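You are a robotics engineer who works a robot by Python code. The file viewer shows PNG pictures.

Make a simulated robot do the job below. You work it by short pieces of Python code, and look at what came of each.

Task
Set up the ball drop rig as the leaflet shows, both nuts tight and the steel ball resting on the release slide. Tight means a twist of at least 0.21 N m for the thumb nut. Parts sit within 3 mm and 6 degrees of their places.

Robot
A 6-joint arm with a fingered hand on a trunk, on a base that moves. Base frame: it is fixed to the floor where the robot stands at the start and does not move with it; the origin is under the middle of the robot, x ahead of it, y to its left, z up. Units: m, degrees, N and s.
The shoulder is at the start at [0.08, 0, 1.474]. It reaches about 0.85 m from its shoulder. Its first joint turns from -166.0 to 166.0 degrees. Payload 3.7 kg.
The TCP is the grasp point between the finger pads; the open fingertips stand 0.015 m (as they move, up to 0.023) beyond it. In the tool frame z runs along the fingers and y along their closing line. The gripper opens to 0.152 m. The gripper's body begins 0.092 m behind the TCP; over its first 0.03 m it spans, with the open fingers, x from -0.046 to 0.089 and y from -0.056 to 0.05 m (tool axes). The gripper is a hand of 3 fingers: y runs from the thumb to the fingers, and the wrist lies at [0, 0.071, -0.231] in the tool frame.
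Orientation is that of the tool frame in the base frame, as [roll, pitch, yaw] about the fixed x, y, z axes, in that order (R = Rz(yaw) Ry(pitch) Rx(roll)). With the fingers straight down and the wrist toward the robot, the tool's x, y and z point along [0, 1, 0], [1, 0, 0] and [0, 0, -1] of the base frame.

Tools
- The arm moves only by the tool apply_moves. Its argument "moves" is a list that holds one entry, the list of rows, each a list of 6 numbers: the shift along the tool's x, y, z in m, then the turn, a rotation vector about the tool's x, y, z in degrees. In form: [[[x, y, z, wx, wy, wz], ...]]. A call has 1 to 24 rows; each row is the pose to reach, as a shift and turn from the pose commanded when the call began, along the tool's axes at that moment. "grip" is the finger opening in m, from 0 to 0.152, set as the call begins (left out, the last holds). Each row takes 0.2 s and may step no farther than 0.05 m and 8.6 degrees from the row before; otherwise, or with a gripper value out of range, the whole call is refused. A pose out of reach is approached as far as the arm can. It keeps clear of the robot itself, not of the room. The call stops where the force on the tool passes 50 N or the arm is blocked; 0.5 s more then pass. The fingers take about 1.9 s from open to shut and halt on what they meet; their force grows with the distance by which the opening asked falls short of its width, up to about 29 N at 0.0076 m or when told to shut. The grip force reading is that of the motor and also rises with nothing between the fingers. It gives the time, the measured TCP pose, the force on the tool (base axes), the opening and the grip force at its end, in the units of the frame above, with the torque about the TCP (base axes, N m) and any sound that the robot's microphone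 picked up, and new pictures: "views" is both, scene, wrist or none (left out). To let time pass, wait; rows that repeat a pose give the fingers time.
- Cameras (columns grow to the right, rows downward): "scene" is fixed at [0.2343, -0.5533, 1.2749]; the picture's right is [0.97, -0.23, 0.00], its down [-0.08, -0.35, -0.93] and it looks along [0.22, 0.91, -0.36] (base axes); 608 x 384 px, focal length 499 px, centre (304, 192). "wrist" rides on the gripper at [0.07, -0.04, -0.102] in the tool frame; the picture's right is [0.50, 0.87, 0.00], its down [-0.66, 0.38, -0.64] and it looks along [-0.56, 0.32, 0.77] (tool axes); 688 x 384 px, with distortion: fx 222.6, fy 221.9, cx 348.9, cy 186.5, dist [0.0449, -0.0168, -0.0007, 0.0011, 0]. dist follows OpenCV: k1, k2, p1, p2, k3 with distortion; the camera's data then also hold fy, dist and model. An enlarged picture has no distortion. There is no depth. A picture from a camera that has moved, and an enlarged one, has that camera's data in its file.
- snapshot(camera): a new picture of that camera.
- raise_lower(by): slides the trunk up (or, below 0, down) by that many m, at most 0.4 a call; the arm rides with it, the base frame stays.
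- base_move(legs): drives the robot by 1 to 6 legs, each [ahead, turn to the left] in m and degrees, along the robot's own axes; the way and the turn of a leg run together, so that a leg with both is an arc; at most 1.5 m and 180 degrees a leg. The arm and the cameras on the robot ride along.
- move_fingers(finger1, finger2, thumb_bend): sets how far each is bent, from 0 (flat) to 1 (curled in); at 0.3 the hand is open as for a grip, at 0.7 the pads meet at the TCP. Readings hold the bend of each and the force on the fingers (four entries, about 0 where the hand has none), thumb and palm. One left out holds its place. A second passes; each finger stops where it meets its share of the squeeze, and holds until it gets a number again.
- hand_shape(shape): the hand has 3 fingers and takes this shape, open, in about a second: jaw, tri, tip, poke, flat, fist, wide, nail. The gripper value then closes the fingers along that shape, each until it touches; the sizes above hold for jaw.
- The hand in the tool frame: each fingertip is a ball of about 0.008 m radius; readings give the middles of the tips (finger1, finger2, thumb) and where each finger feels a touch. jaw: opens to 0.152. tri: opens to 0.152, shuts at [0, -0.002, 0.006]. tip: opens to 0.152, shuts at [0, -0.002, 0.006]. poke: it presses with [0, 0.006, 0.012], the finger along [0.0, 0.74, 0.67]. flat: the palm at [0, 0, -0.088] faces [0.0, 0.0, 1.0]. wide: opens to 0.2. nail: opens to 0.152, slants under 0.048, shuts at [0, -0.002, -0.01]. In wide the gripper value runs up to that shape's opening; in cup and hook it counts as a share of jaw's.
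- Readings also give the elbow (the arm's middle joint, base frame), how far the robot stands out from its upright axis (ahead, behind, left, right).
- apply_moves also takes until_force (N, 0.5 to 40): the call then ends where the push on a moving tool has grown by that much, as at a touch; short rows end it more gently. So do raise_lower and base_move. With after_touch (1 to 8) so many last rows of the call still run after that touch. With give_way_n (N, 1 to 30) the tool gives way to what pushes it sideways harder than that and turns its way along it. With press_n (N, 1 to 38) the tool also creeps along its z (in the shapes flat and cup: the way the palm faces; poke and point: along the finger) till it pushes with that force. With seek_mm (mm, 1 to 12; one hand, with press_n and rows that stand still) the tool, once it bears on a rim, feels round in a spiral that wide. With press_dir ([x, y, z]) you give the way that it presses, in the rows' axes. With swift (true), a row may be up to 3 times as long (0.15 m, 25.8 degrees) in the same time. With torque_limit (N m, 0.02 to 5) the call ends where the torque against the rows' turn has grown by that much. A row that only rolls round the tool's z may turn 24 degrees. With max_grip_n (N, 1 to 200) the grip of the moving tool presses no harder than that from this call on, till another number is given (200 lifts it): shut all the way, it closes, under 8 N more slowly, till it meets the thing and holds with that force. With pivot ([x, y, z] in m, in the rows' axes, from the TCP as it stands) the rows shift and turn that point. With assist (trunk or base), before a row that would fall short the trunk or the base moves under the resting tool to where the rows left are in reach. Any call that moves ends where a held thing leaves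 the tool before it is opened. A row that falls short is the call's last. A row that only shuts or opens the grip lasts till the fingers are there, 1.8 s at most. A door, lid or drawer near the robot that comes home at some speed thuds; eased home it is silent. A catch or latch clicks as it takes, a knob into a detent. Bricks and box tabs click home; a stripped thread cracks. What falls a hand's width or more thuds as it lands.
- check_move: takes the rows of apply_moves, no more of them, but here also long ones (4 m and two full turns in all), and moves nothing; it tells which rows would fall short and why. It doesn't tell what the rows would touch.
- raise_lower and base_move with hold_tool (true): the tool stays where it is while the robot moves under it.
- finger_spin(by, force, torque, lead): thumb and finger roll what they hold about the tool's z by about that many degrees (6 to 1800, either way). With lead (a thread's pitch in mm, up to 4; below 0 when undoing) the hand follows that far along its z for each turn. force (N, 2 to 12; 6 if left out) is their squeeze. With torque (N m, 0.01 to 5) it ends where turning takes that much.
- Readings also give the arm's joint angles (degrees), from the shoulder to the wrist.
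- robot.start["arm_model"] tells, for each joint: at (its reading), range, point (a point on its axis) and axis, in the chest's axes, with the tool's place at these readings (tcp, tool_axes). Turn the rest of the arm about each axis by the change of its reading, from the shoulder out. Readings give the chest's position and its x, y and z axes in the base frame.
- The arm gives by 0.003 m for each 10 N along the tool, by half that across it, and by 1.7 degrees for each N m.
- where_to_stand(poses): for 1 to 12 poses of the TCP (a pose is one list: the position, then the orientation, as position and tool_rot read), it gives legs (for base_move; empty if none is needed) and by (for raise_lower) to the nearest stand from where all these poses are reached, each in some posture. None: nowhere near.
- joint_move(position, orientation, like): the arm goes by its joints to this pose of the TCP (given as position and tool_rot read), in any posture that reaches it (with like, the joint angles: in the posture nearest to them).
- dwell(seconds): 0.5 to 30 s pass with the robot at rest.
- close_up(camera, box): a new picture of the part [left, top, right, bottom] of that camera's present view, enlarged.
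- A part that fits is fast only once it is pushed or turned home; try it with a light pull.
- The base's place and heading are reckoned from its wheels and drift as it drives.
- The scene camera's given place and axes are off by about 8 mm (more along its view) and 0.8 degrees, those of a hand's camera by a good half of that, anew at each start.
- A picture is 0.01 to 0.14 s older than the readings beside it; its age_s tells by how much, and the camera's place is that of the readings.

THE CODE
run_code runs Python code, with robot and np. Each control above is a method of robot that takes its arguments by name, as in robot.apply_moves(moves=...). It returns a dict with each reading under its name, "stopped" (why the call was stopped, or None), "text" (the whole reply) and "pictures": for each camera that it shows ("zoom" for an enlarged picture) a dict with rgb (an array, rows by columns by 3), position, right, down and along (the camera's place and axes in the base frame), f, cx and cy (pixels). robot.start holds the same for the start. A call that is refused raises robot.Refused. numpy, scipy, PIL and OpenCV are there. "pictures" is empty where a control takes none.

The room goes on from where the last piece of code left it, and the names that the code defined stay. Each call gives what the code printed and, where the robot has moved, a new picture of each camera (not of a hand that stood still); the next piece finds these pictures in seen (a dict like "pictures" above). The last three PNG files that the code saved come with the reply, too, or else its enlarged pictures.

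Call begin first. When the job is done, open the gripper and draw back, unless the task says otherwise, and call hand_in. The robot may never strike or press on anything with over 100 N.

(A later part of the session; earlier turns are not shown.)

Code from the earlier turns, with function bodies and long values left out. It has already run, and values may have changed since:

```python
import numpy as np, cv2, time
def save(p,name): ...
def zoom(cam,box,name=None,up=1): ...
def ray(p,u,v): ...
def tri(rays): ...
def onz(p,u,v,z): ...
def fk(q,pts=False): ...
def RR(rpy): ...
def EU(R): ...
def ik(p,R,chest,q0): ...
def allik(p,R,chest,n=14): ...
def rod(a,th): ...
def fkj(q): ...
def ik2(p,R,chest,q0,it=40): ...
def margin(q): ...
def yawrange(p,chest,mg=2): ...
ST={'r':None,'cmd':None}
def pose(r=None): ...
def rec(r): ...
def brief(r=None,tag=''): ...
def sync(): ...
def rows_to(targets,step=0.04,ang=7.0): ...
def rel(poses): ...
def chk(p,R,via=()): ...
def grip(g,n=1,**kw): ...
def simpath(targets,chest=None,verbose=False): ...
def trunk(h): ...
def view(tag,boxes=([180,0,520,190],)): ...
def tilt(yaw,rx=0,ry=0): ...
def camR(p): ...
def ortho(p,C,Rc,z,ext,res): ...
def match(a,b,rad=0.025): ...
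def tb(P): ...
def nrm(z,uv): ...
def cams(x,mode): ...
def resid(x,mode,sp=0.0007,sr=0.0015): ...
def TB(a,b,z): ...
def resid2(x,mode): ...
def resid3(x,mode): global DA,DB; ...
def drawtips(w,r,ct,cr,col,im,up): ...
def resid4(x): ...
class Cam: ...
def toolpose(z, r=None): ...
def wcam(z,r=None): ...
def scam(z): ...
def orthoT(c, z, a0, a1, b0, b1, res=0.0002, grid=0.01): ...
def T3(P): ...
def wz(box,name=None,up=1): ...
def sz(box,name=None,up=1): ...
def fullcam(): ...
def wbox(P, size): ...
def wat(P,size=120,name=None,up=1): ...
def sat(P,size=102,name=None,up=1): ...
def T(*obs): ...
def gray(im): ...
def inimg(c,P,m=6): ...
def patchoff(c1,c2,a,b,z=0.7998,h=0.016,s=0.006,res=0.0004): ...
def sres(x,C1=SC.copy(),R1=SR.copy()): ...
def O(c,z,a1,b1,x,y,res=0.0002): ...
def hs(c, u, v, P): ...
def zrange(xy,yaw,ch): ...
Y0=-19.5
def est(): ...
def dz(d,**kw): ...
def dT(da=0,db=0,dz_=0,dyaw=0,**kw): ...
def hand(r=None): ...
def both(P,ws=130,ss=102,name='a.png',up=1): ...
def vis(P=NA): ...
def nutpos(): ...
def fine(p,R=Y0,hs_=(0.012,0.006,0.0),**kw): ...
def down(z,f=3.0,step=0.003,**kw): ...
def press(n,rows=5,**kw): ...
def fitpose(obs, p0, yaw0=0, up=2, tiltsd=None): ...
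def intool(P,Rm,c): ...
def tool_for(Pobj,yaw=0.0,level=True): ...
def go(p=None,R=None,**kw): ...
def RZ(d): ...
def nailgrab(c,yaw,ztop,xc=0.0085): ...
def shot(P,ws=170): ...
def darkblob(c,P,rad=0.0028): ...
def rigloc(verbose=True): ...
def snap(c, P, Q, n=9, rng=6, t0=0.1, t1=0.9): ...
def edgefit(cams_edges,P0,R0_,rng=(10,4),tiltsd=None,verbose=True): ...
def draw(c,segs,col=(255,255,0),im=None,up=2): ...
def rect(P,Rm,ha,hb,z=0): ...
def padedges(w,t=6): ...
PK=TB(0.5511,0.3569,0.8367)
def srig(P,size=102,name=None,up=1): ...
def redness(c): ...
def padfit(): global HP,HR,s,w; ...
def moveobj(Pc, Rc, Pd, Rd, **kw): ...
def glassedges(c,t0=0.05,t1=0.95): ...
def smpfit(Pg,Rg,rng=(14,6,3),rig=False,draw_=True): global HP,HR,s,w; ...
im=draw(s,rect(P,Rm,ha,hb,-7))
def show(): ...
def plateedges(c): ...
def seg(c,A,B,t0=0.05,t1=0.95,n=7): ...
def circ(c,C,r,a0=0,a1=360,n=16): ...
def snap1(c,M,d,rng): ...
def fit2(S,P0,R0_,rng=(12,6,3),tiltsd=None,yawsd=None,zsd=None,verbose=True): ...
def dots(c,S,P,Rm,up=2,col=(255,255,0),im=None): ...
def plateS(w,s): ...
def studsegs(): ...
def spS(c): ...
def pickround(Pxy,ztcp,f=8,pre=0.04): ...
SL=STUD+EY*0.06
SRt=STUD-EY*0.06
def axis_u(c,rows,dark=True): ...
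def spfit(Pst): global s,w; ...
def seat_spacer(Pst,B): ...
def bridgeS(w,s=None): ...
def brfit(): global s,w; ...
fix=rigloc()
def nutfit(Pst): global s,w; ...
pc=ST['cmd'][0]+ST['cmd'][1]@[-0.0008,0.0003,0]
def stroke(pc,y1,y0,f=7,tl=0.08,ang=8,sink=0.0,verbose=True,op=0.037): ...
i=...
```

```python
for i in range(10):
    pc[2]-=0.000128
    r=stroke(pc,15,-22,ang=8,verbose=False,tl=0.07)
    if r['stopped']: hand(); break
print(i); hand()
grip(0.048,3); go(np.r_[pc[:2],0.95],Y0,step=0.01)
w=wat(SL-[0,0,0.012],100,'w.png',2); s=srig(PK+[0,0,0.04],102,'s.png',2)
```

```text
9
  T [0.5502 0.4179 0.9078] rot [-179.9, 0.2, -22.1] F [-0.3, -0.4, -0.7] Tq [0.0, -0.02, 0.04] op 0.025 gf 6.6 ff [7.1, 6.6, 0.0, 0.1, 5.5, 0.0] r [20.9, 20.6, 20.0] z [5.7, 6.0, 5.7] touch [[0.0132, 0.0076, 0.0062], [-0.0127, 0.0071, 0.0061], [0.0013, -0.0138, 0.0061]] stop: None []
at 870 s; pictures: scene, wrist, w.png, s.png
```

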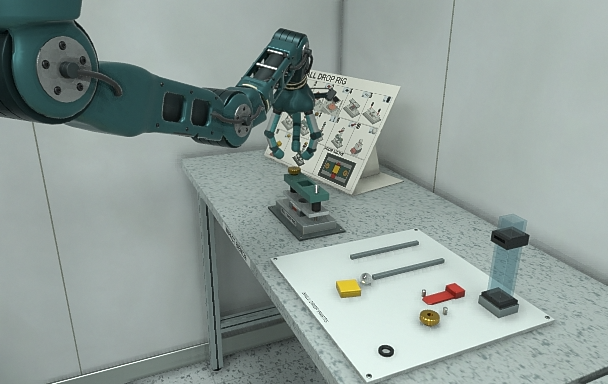

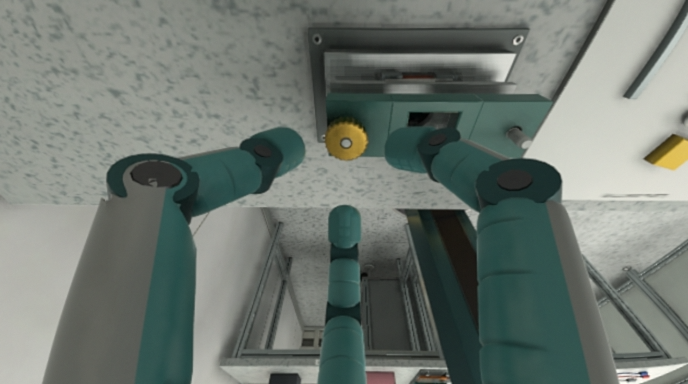

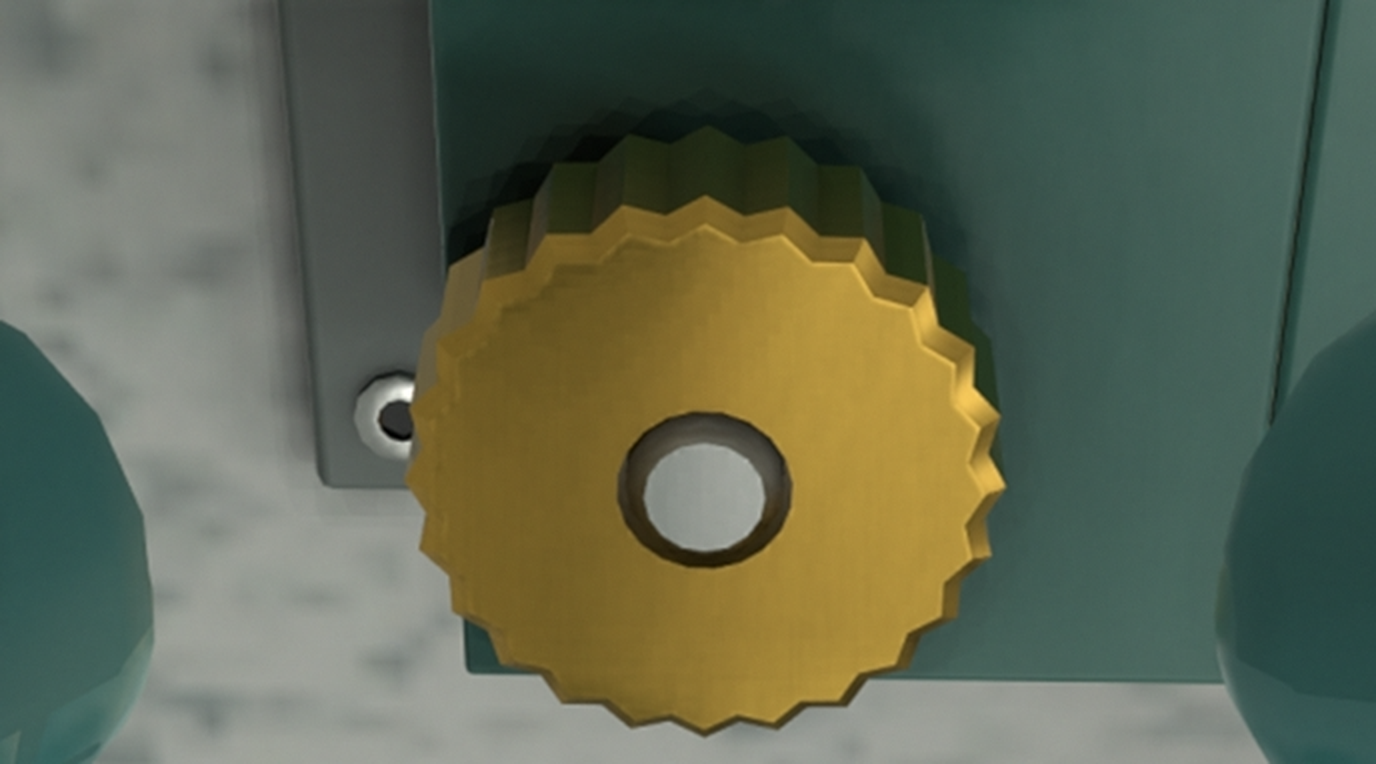

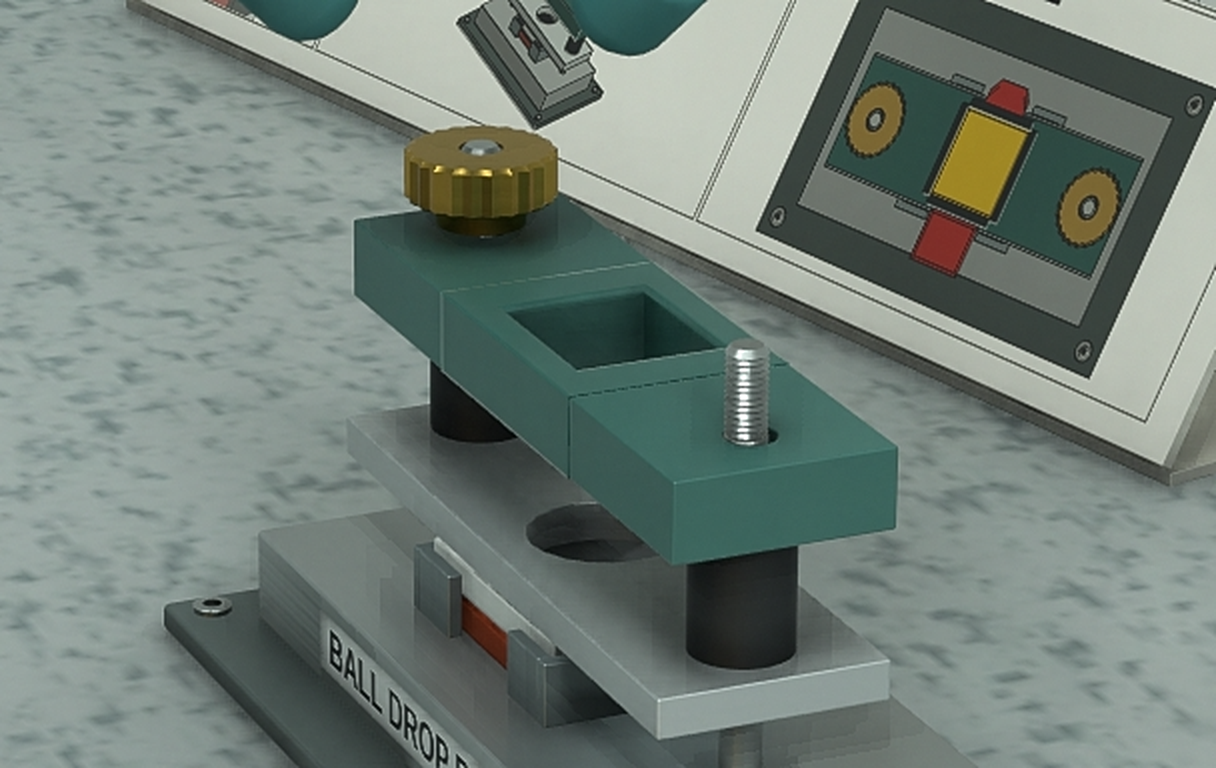

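```python
go(TB(0.5511,0.3569,0.96),Y0,step=0.02)
trunk(1.29)
go(TB(0.505,0.3569,0.96),Y0,step=0.02,hold=1)
fix=rigloc(); w=fix(wat(PK+[0,0,0.05],300))
im=orthoT(w,0.889,0.51,0.59,0.27,0.445,res=0.00013); save(im,'o.png')
w2=fix(wat(SRt-[0,0,0.017],100,'w.png',2))
```

```text
trunk [0.0003, 0.0003, 1.2858] None moved [ 0.0008 -0.0004 -0.0015]
Traceback (most recent call last):
  File "code123", line 4, in <module>
    fix=rigloc(); w=fix(wat(PK+[0,0,0.05],300))
  File "code54", line 15, in rigloc
    cs=[wat(SCR[k],115) for k in('FR','FL')]; uv=[darkblob(c,SCR[k]) for c,k in zip(cs,('FR','FL'))]
                                                  ~~~~~~~~^^^^^^^^^^
  File "code54", line 7, in darkblob
    lo,hi=g[m].min(),np.percentile(g[m],85); wt=np.clip((lo+0.5*(hi-lo))-g,0,None)*m
          ~~~~~~~~^^
ValueError: zero-size array to reduction operation minimum which has no identity
at 874 s; pictures: scene, wrist, 1339_zoom.png, 1341_zoom.png
```

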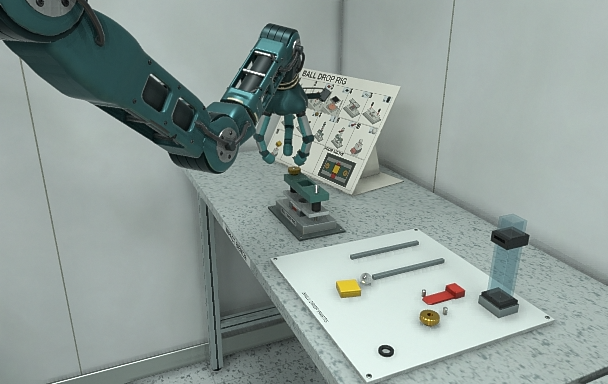

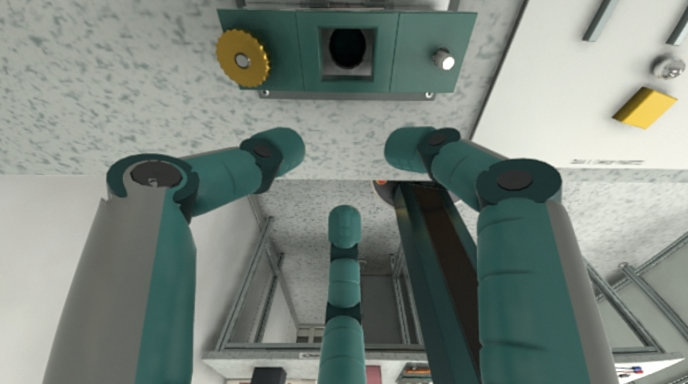

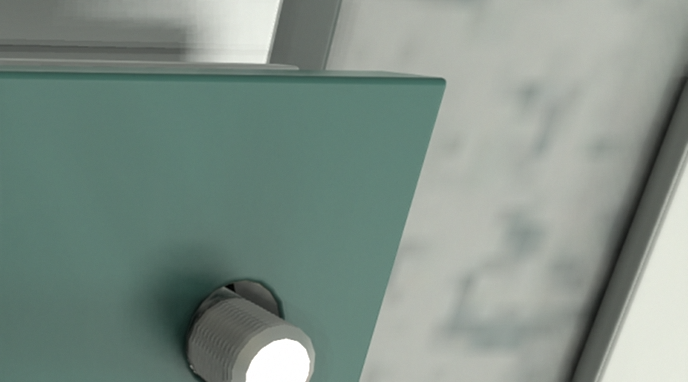

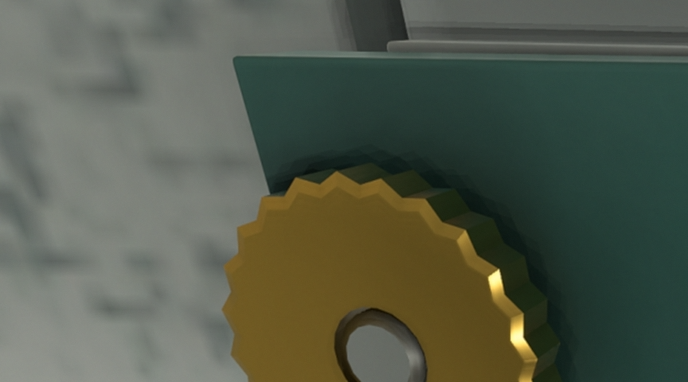

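```python
w=wat(PK+[0,0,0.05],290)
im=orthoT(w,0.889,0.515,0.585,0.27,0.445,res=0.00013); save(im,'o.png')
im=orthoT(w,0.9065,0.535,0.565,0.27,0.445,res=0.00013); save(im,'o2.png')
w2=wat(SRt-[0,0,0.012],100,'w.png',2)
```

```text
at 874 s; pictures: o.png, o2.png, w.png
```

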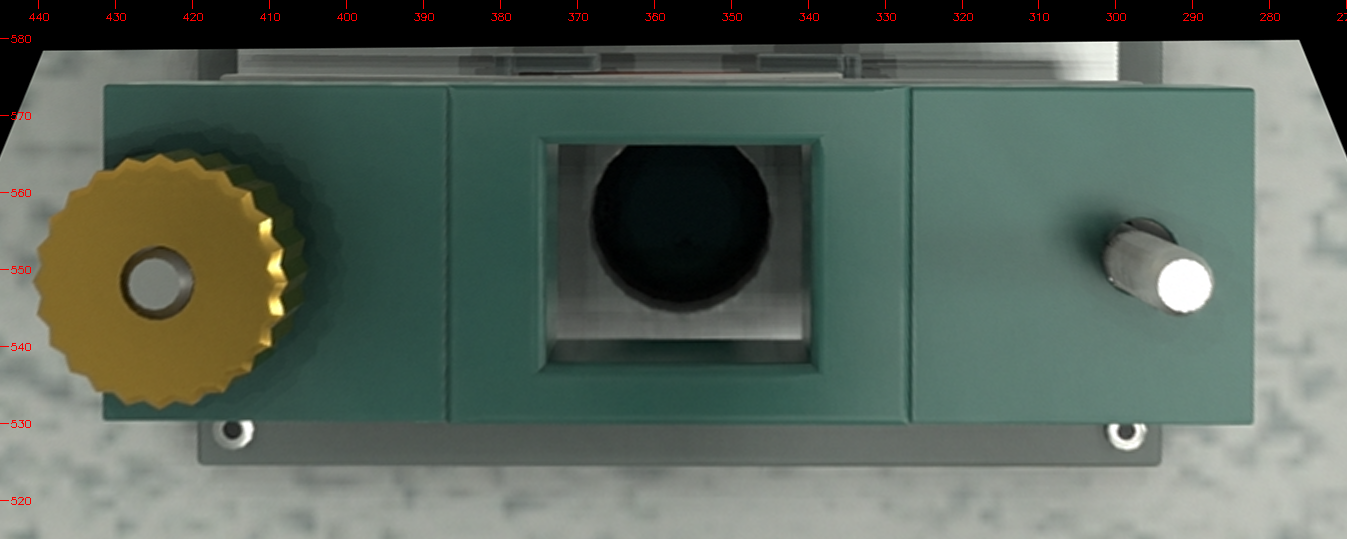

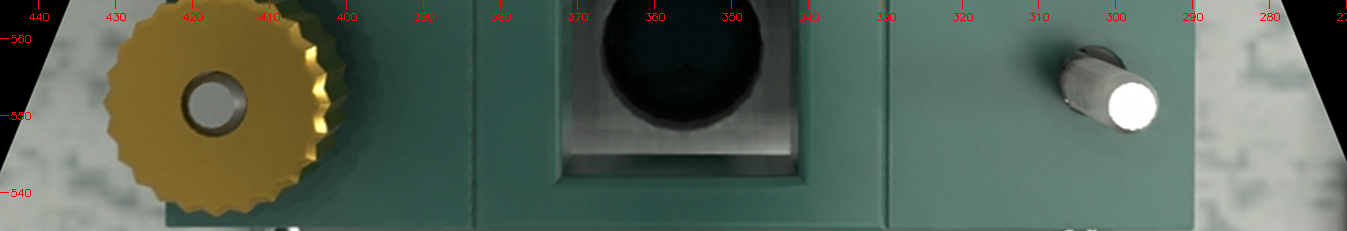

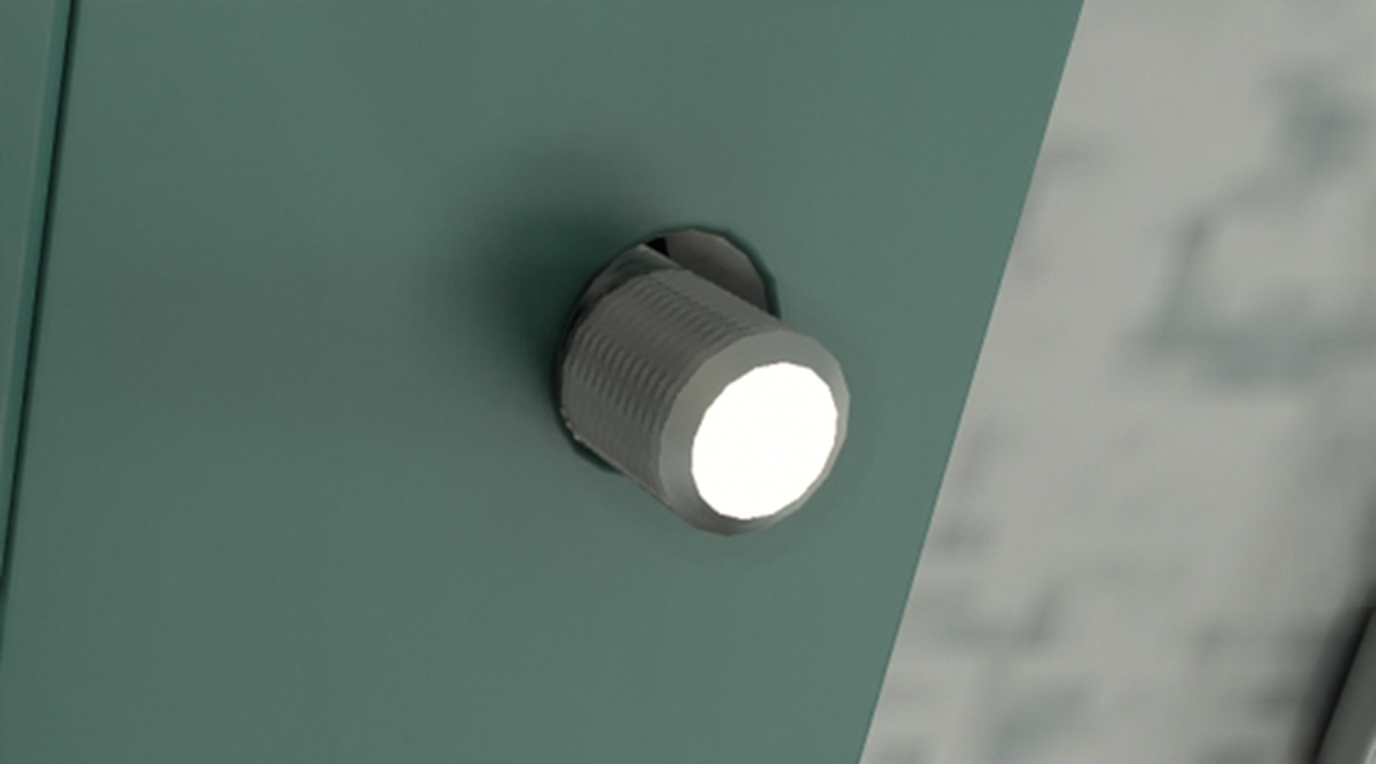

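```python
print(simpath([(ST['cmd'][0],Y0),(TB(0.53,0.2,0.97),Y0)],chest=[0,0,1.29]))
print(simpath([(TB(0.53,0.2,0.97),Y0),(TB(0.53,-0.075,0.95),Y0),(TB(0.56,-0.085,0.83),Y0)],chest=[0,0,1.40]))
go(TB(0.53,0.2,0.97),Y0,step=0.03)
trunk(1.40)
go(TB(0.53,-0.075,0.95),Y0,step=0.03,hold=1); hand()
w=wat(TB(0.60,-0.07,0.81),300)
im=orthoT(w,0.8228,0.50,0.68,-0.16,0.03,res=0.0002); save(im,'o.png')
s=sat(TB(0.66,-0.08,0.90),260,'s.png',2)
```

```text
(np.float64(9.6), (array([0.432, 0.443, 0.96 ]), array([-49.,  44.,   0.,  80.,  14., -87., 162.])), array([ -31.,   37.,    0.,   98.,   25., -101.,  153.]))
(np.float64(15.3), (array([0.535, 0.023, 0.95 ]), array([   6.,   26.,    0.,   88.,   39., -100.,  115.])), array([  6.,  32.,   0.,  51.,  40., -76.,  96.]))
trunk [0.0003, 0.0004, 1.3994] None moved [ 0.0002 -0.001   0.0014]
  T [ 0.5318 -0.0742  0.952 ] rot [-180.0, 0.0, -19.6] F [0.4, -0.3, -0.2] Tq [0.0, 0.01, -0.02] op 0.0484 gf 0.0 ff [0.0, 0.0, 0.0, 0.1, 0.0, 0.0] r [32.2, 32.9, 32.3] z [6.4, 6.0, 6.5] touch None stop: None []
at 881 s; pictures: scene, wrist, o.png, s.png
```

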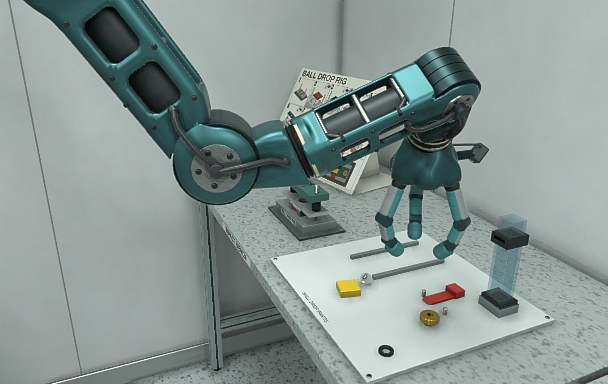

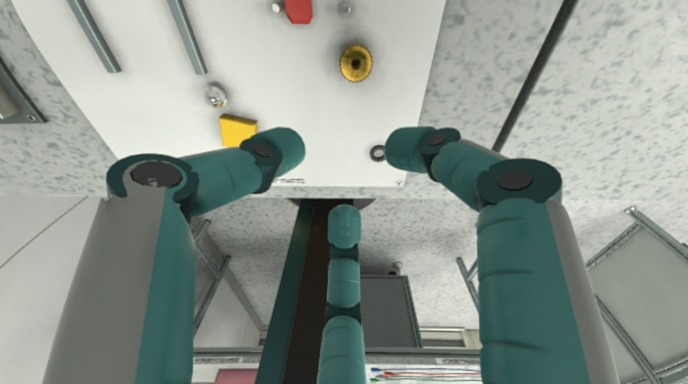

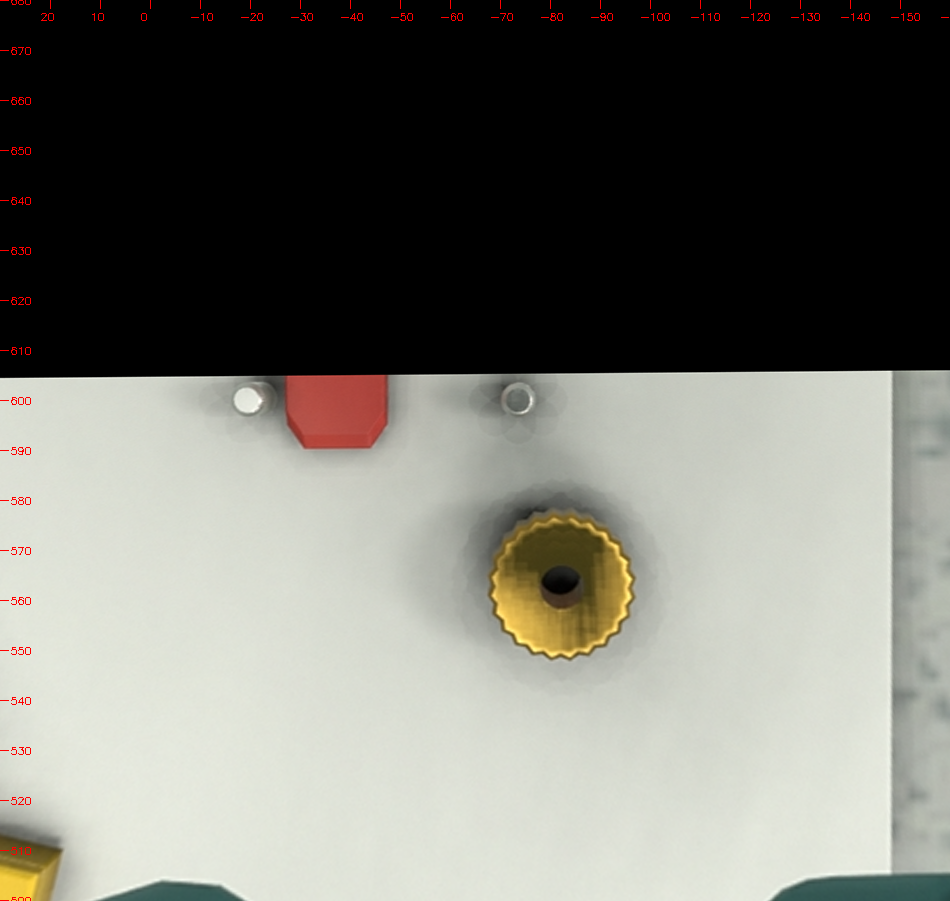

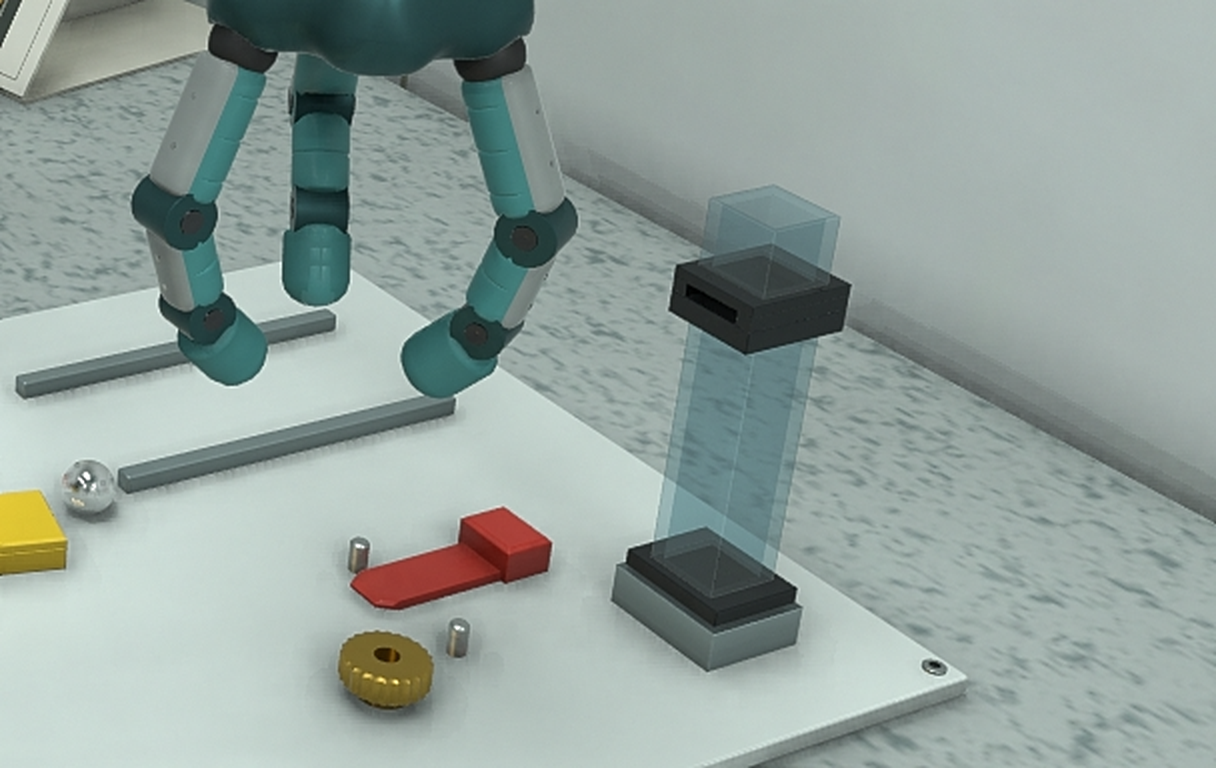

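```python
for u,v in [(708,668),(612,598),(797,642)]: print(T3(s.onz(u/2,v/2,0.8077)).round(4))
print('nut',T3(s.onz(387/2,655/2,0.8228)).round(4))
def vert(c,u,v,P):
    # height at which the ray passes the vertical through P
    o,d=c.ray(u,v); t=((P-o)[:2]@d[:2])/(d[:2]@d[:2]); Q=o+t*d; return Q[2].round(4),(np.linalg.norm((Q-P)[:2])*1000).round(1)
Pn_=s.onz(708/2,668/2,0.8077)
for nm,(u,v) in dict(holdertop=(710,636),foottop=(714,612),collarbot=(746,353),collartop=(751,313)).items(): print(nm,vert(s,u/2,v/2,Pn_))
```

```text
[ 0.6715 -0.1133  0.8077]
[ 0.671  -0.0682  0.8077]
[ 0.7104 -0.114   0.8077]
nut [ 0.5626 -0.0814  0.8228]
holdertop (np.float64(0.82), np.float64(1.1))
foottop (np.float64(0.8294), np.float64(1.1))
collarbot (np.float64(0.925), np.float64(4.9))
collartop (np.float64(0.939), np.float64(5.4))
at 881 s; pictures: none, as the robot has not moved
```

```python
NB=TB(0.5627,-0.0820,0.8228)
print(simpath([(ST['cmd'][0],Y0),(ST['cmd'][0],5),(TB(0.53,-0.082,0.87),5),(NB+[0,0,0.03],5),(NB,5)]))
go(TB(0.53,-0.082,0.87),5,step=0.02)
grip(0.044,2)
go(NB+[0,0,0.03],5,step=0.008,hold=1); hand()
w=wat(NB,150); save(orthoT(w,0.8228,0.53,0.61,-0.12,-0.04,res=0.00015),'o.png')
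s=sat(TB(0.62,-0.08,0.89),260,'s.png',1)
```

```text
(np.float64(2.9), (array([0.535, 0.023, 0.95 ]), array([   6.,   31.,    0.,   79.,   43., -112.,   95.])), array([  6.,  45.,   0.,  23.,  40., -80.,  68.]))
  T [ 0.5644 -0.0822  0.8545] rot [179.9, 0.2, 5.2] F [-0.1, -0.1, 0.6] Tq [0.01, 0.04, 0.0] op 0.0435 gf 0.0 ff [0.1, 0.1, 0.0, 0.0, 0.0, 0.1] r [29.6, 30.5, 30.1] z [6.8, 5.7, 5.5] touch None stop: None []
at 885 s; pictures: scene, wrist, o.png, s.png
```

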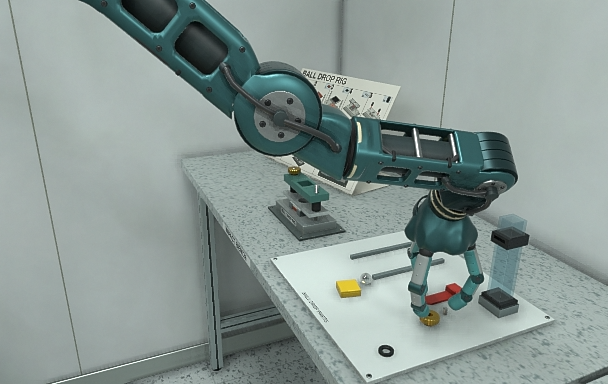

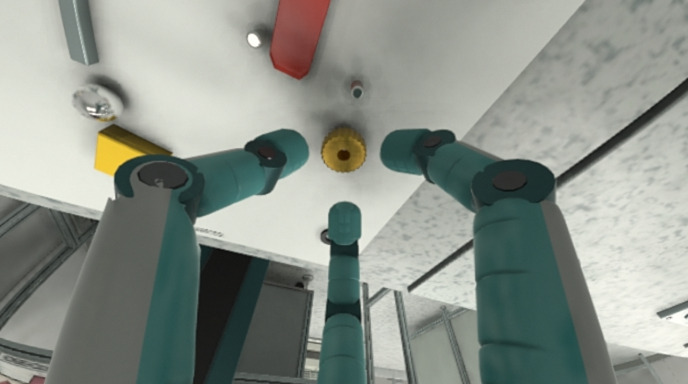

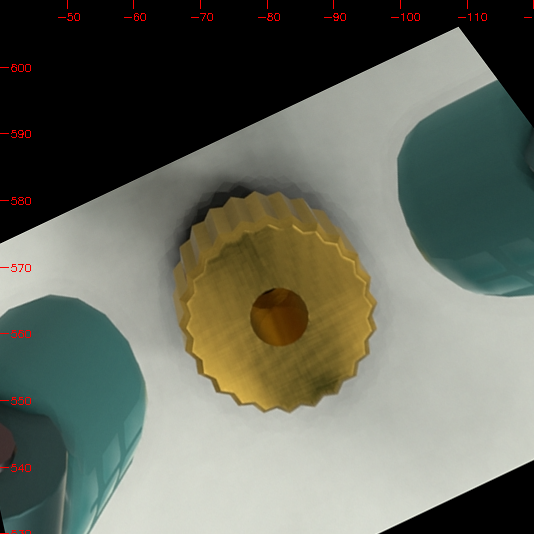

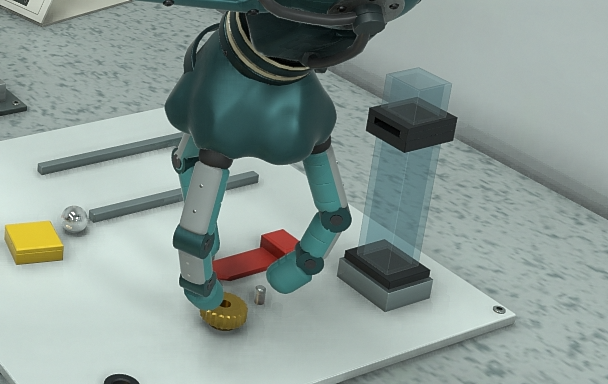

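```python
pe,Re=est(); print(T3(pe),T3(ST['cmd'][0]))
pickround(TB(0.5622,-0.0818,0),0.8245)
grip(0.0,3,max_grip_n=12)
p0=ST['cmd'][0].copy()
go([p0[0],p0[1],0.85],step=0.008); hand()
both(ST['cmd'][0]-[0,0,0.005],160,102)
```

```text
[ 0.5642 -0.0823  0.8547] [ 0.5627 -0.082   0.8528]
  T [ 0.5633 -0.0818  0.8255] rot [179.9, 0.1, 5.2] F [-0.4, -0.7, 0.1] Tq [-0.01, 0.02, 0.0] op 0.0435 gf 0.0 ff [0.0, 0.1, 0.0, 0.0, 0.0, 0.0] r [29.6, 30.5, 30.1] z [6.8, 5.7, 5.5] touch None stop: None []
  T [ 0.5631 -0.0817  0.8254] rot [179.9, 0.1, 5.2] F [-0.5, 0.03, -0.18] Tq [-0.01, 0.01, -0.01] op 0.0249 gf 5.9 ff [4.2, 5.8, 0.0, 0.0, 5.6, 0.0] r [21.5, 19.6, 21.7] z [5.7, 6.0, 6.4] touch [[0.0134, 0.0085, 0.0051], [-0.0122, 0.0075, 0.0056], [-0.0003, -0.0144, 0.0056]] stop: None []
  T [ 0.5623 -0.083   0.8528] rot [179.9, 0.1, 5.2] F [0.3, 0.5, -0.8] Tq [-0.02, -0.01, 0.04] op 0.0253 gf 11.5 ff [10.2, 11.8, 0.0, 0.0, 11.3, 0.1] r [19.3, 19.6, 19.5] z [5.5, 6.0, 6.1] touch [[0.0129, 0.0086, 0.005], [-0.0124, 0.0073, 0.006], [-0.0003, -0.0148, 0.006]] stop: None []
at 893 s; pictures: scene, wrist, a.png
```

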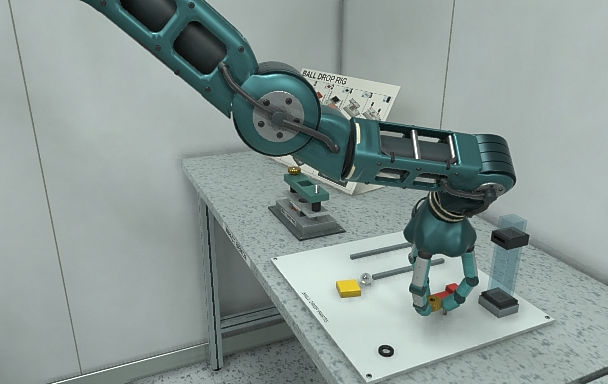

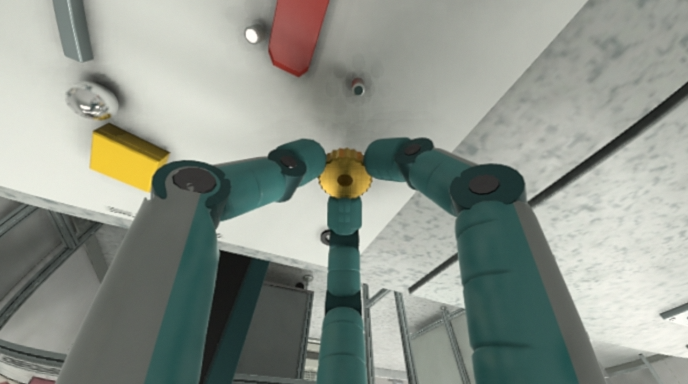

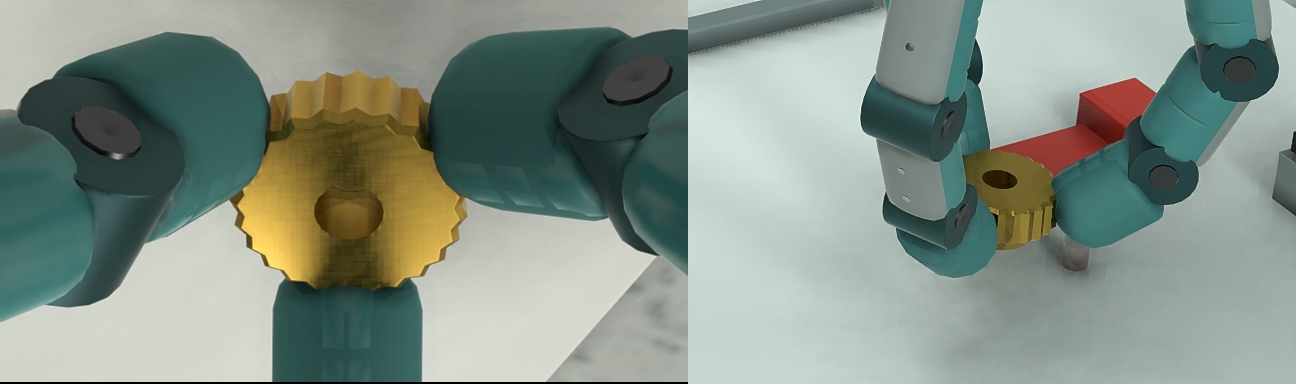

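```python
go(TB(0.53,-0.07,0.87),step=0.01)
go(TB(0.52,0.05,0.95),Y0,step=0.02,ang=4)
go(TB(0.53,0.2,0.95),Y0,step=0.02)
trunk(1.27)
go(np.r_[SRt[:2],0.95],Y0,step=0.02)
go(np.r_[SRt[:2],0.929],Y0,step=0.006,hold=2); hand()
HP=np.array([0,0.0003,0.003])
P=nutfit(SRt)
```

```text
trunk [-0.0003, -0.0001, 1.271] None moved [-0.0008  0.0005  0.0006]
  T [0.5517 0.297  0.9287] rot [179.8, 0.0, -19.3] F [0.14, -0.01, -0.52] Tq [0.01, 0.02, -0.01] op 0.0247 gf 8.4 ff [7.3, 8.0, 0.0, 0.0, 8.3, 0.1] r [20.0, 19.6, 19.5] z [4.5, 6.0, 6.1] touch [[0.0133, 0.008, 0.0061], [-0.0126, 0.0071, 0.0059], [-0.0002, -0.0136, 0.0061]] stop: None []
  rigloc mm [ 0.98 -0.82  0.81] yaw 0.02
  fit [0.5538 0.2963 0.9278] rot [ 0.15 -0.17 -0.  ] n 22 res med/max 0.05 0.58
  top - stud top [ 2.73 -0.63 21.29] HP [ 0.0016 -0.0005  0.0018]
at 905 s; pictures: scene, wrist, a.png
```

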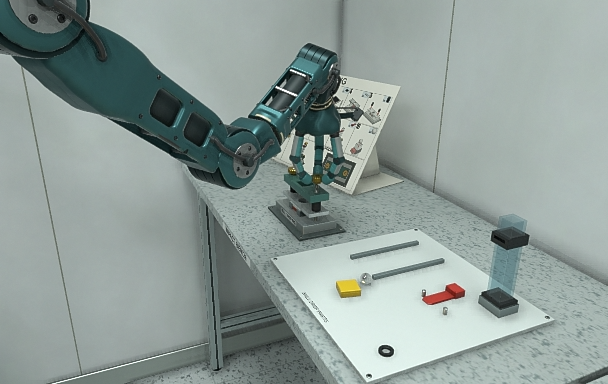

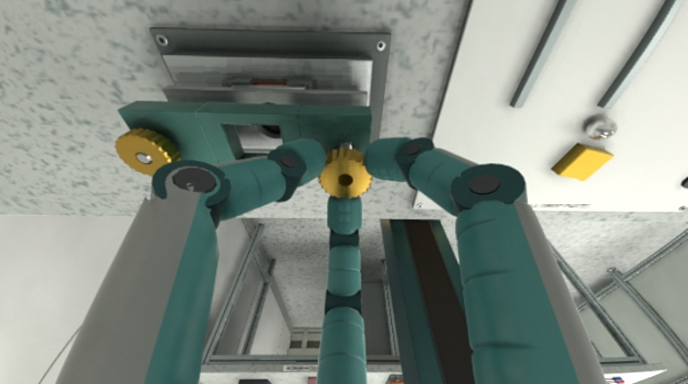

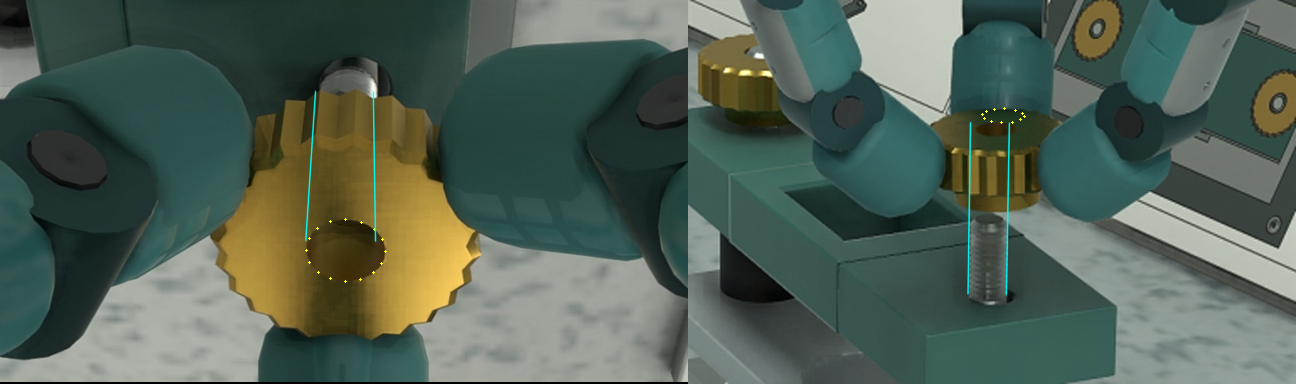

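```python
dT(-0.0011,0.0001,-0.0035,step=0.002,hold=2); hand()
HP=np.array([0.0002,0.0003,0.0042])
P=nutfit(SRt)
```

```text
T [0.5504 0.2968 0.9248] rot [179.9, 0.0, -19.4] F [-0.13, 0.14, -0.42] Tq [0.0, 0.03, -0.01] op 0.0247 gf 8.3 ff [7.3, 7.9, 0.1, 0.0, 8.2, 0.1] r [20.0, 19.6, 19.5] z [4.5, 6.0, 6.1] touch [[0.0132, 0.0084, 0.0057], [-0.0122, 0.0067, 0.0058], [0.0007, -0.0139, 0.0056]] stop: None []
  rigloc mm [ 0.67 -0.33  0.94] yaw 0.12
  fit [0.551  0.296  0.9214] rot [-0.15  0.02 -0.  ] n 27 res med/max 0.08 0.37
  top - stud top [-0.13 -0.92 14.85] HP [0.0001 0.0003 0.004 ]
at 906 s; pictures: scene, wrist, a.png
```

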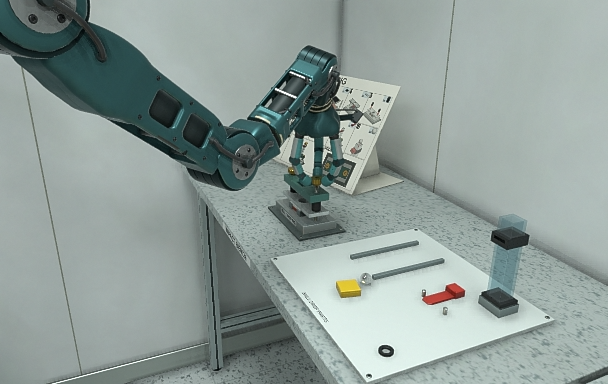

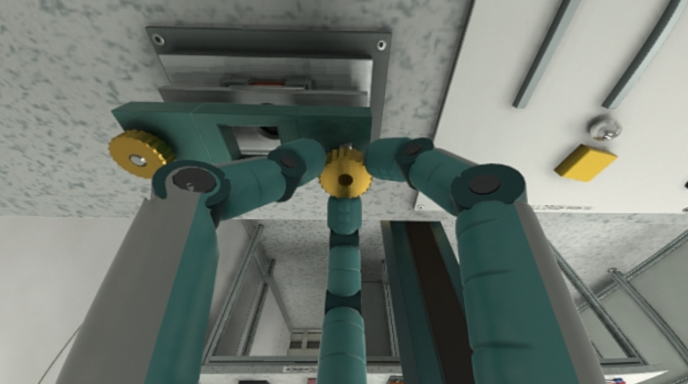

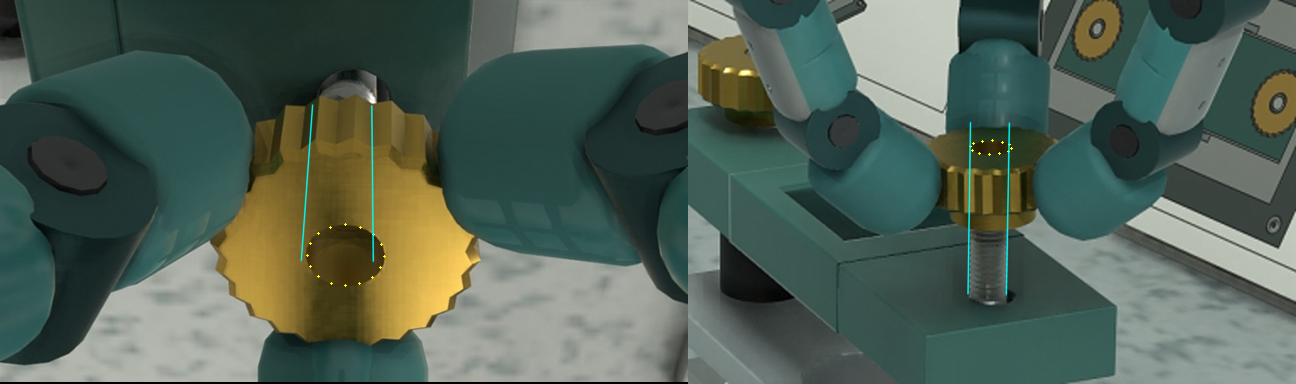

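```python
dT(-0.0003,0.0003,0,hold=1)
r=down(0.9135,f=2.5,step=0.001); hand()
r=rec(robot.dwell(seconds=0.5)); hand()
P=nutfit(SRt)
```

```text
T [0.5498 0.2971 0.9118] rot [179.9, 0.0, -19.4] F [0.4, -0.7, -0.6] Tq [-0.01, 0.01, 0.0] op 0.0247 gf 8.1 ff [7.3, 8.0, 0.0, 0.0, 8.1, 0.0] r [20.9, 19.6, 19.5] z [6.6, 6.0, 6.1] touch [[0.0124, 0.0081, 0.0057], [-0.0117, 0.0069, 0.0056], [0.0003, -0.014, 0.0054]] stop: None []
  T [0.5498 0.2971 0.9119] rot [179.9, 0.0, -19.4] F [0.78, -0.52, -0.56] Tq [0.01, -0.02, 0.01] op 0.0247 gf 8.6 ff [7.4, 7.9, 0.0, 0.0, 8.1, 0.0] r [20.9, 19.6, 19.5] z [6.6, 6.0, 6.1] touch [[0.0127, 0.0081, 0.0062], [-0.0127, 0.0071, 0.0058], [0.0001, -0.0137, 0.006]] stop: None []
  rigloc mm [ 0.27 -0.54  0.34] yaw 0.03
  fit [0.5503 0.2966 0.9089] rot [-0.09  0.08  0.  ] n 26 res med/max 0.06 0.41
  top - stud top [-0.78 -0.3   2.45] HP [0.0004 0.0003 0.0041]
at 910 s; pictures: scene, wrist, a.png
```

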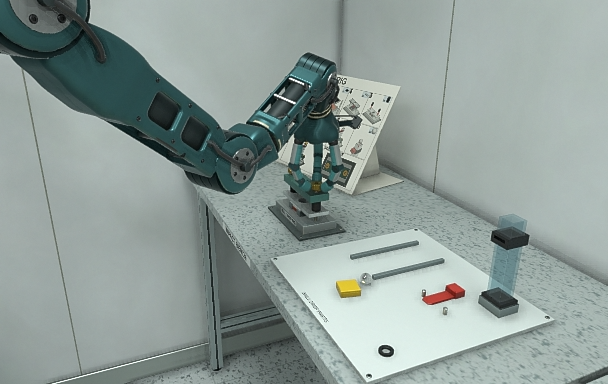

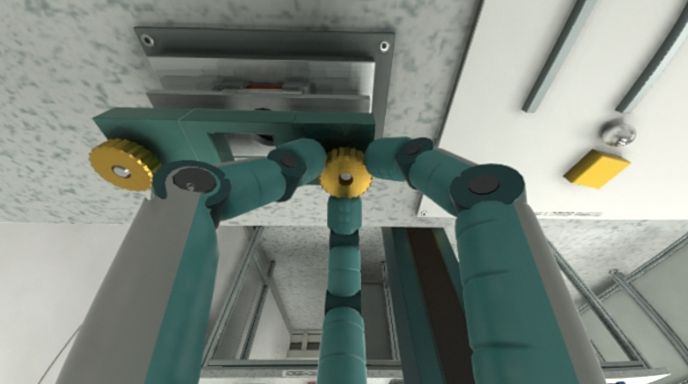

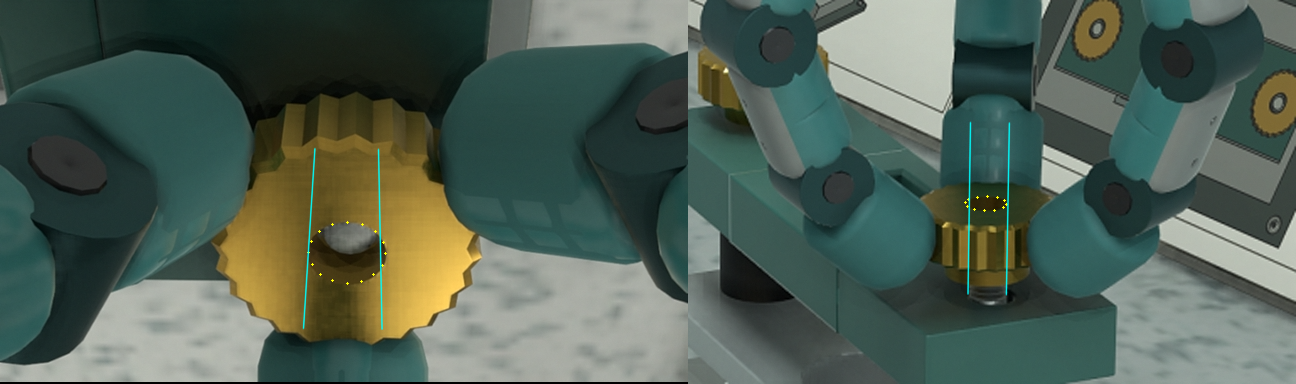

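```python
dT(0.0005,0,0,hold=1)
r=down(0.910,f=2.0,step=0.0007); hand()
r=rec(robot.dwell(seconds=0.5)); hand()
P=nutfit(SRt)
print([ (y,float(simpath([(ST['cmd'][0],Y0),(ST['cmd'][0],y)])[0])) for y in (-35,-30,-25,-20,10,15,20,25,30,35,40,50)])
```

```text
[go] stopped in row 5: the force on the tool changed by as much as was asked; the commanded pose now lies on the row's line, as far along as the tool got []
  T [0.5497 0.2981 0.9118] rot [-180.0, 0.1, -19.4] F [-1.6, 0.4, -0.4] Tq [-0.02, 0.02, -0.03] op 0.0247 gf 8.2 ff [7.5, 8.4, 0.0, 0.0, 8.7, 0.0] r [20.9, 19.6, 19.5] z [6.6, 6.0, 6.1] touch [[0.0125, 0.0082, 0.006], [-0.013, 0.0073, 0.0063], [-0.0006, -0.0132, 0.0061]] stop: stopped in row 5: the force on the tool changed by as much as was asked; the commanded pose now lies on the row's line, as far along as the tool got []
  T [0.5497 0.2981 0.9117] rot [-180.0, 0.1, -19.4] F [-0.31, -0.01, 0.46] Tq [0.01, 0.02, 0.04] op 0.0247 gf 8.4 ff [7.4, 8.5, 0.0, 0.0, 8.6, 0.0] r [20.9, 19.6, 19.5] z [6.6, 6.0, 6.1] touch [[0.0126, 0.0088, 0.0052], [-0.0114, 0.0073, 0.0056], [0.0, -0.0136, 0.0064]] stop: None []
  rigloc mm [ 1.01 -0.37  0.34] yaw 0.03
  fit [0.5507 0.2963 0.9081] rot [-0.18  0.18 -0.  ] n 28 res med/max 0.08 0.32
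  top - stud top [-0.35 -0.64  1.55] HP [0.0003 0.0005 0.004 ]
[(-35, 3.0), (-30, 7.9), (-25, 12.8), (-20, 17.7), (10, 18.1), (15, 18.1), (20, 18.1), (25, 17.2), (30, 15.4), (35, 13.6), (40, 11.9), (50, 9.2)]
at 913 s; pictures: scene, wrist, a.png
```

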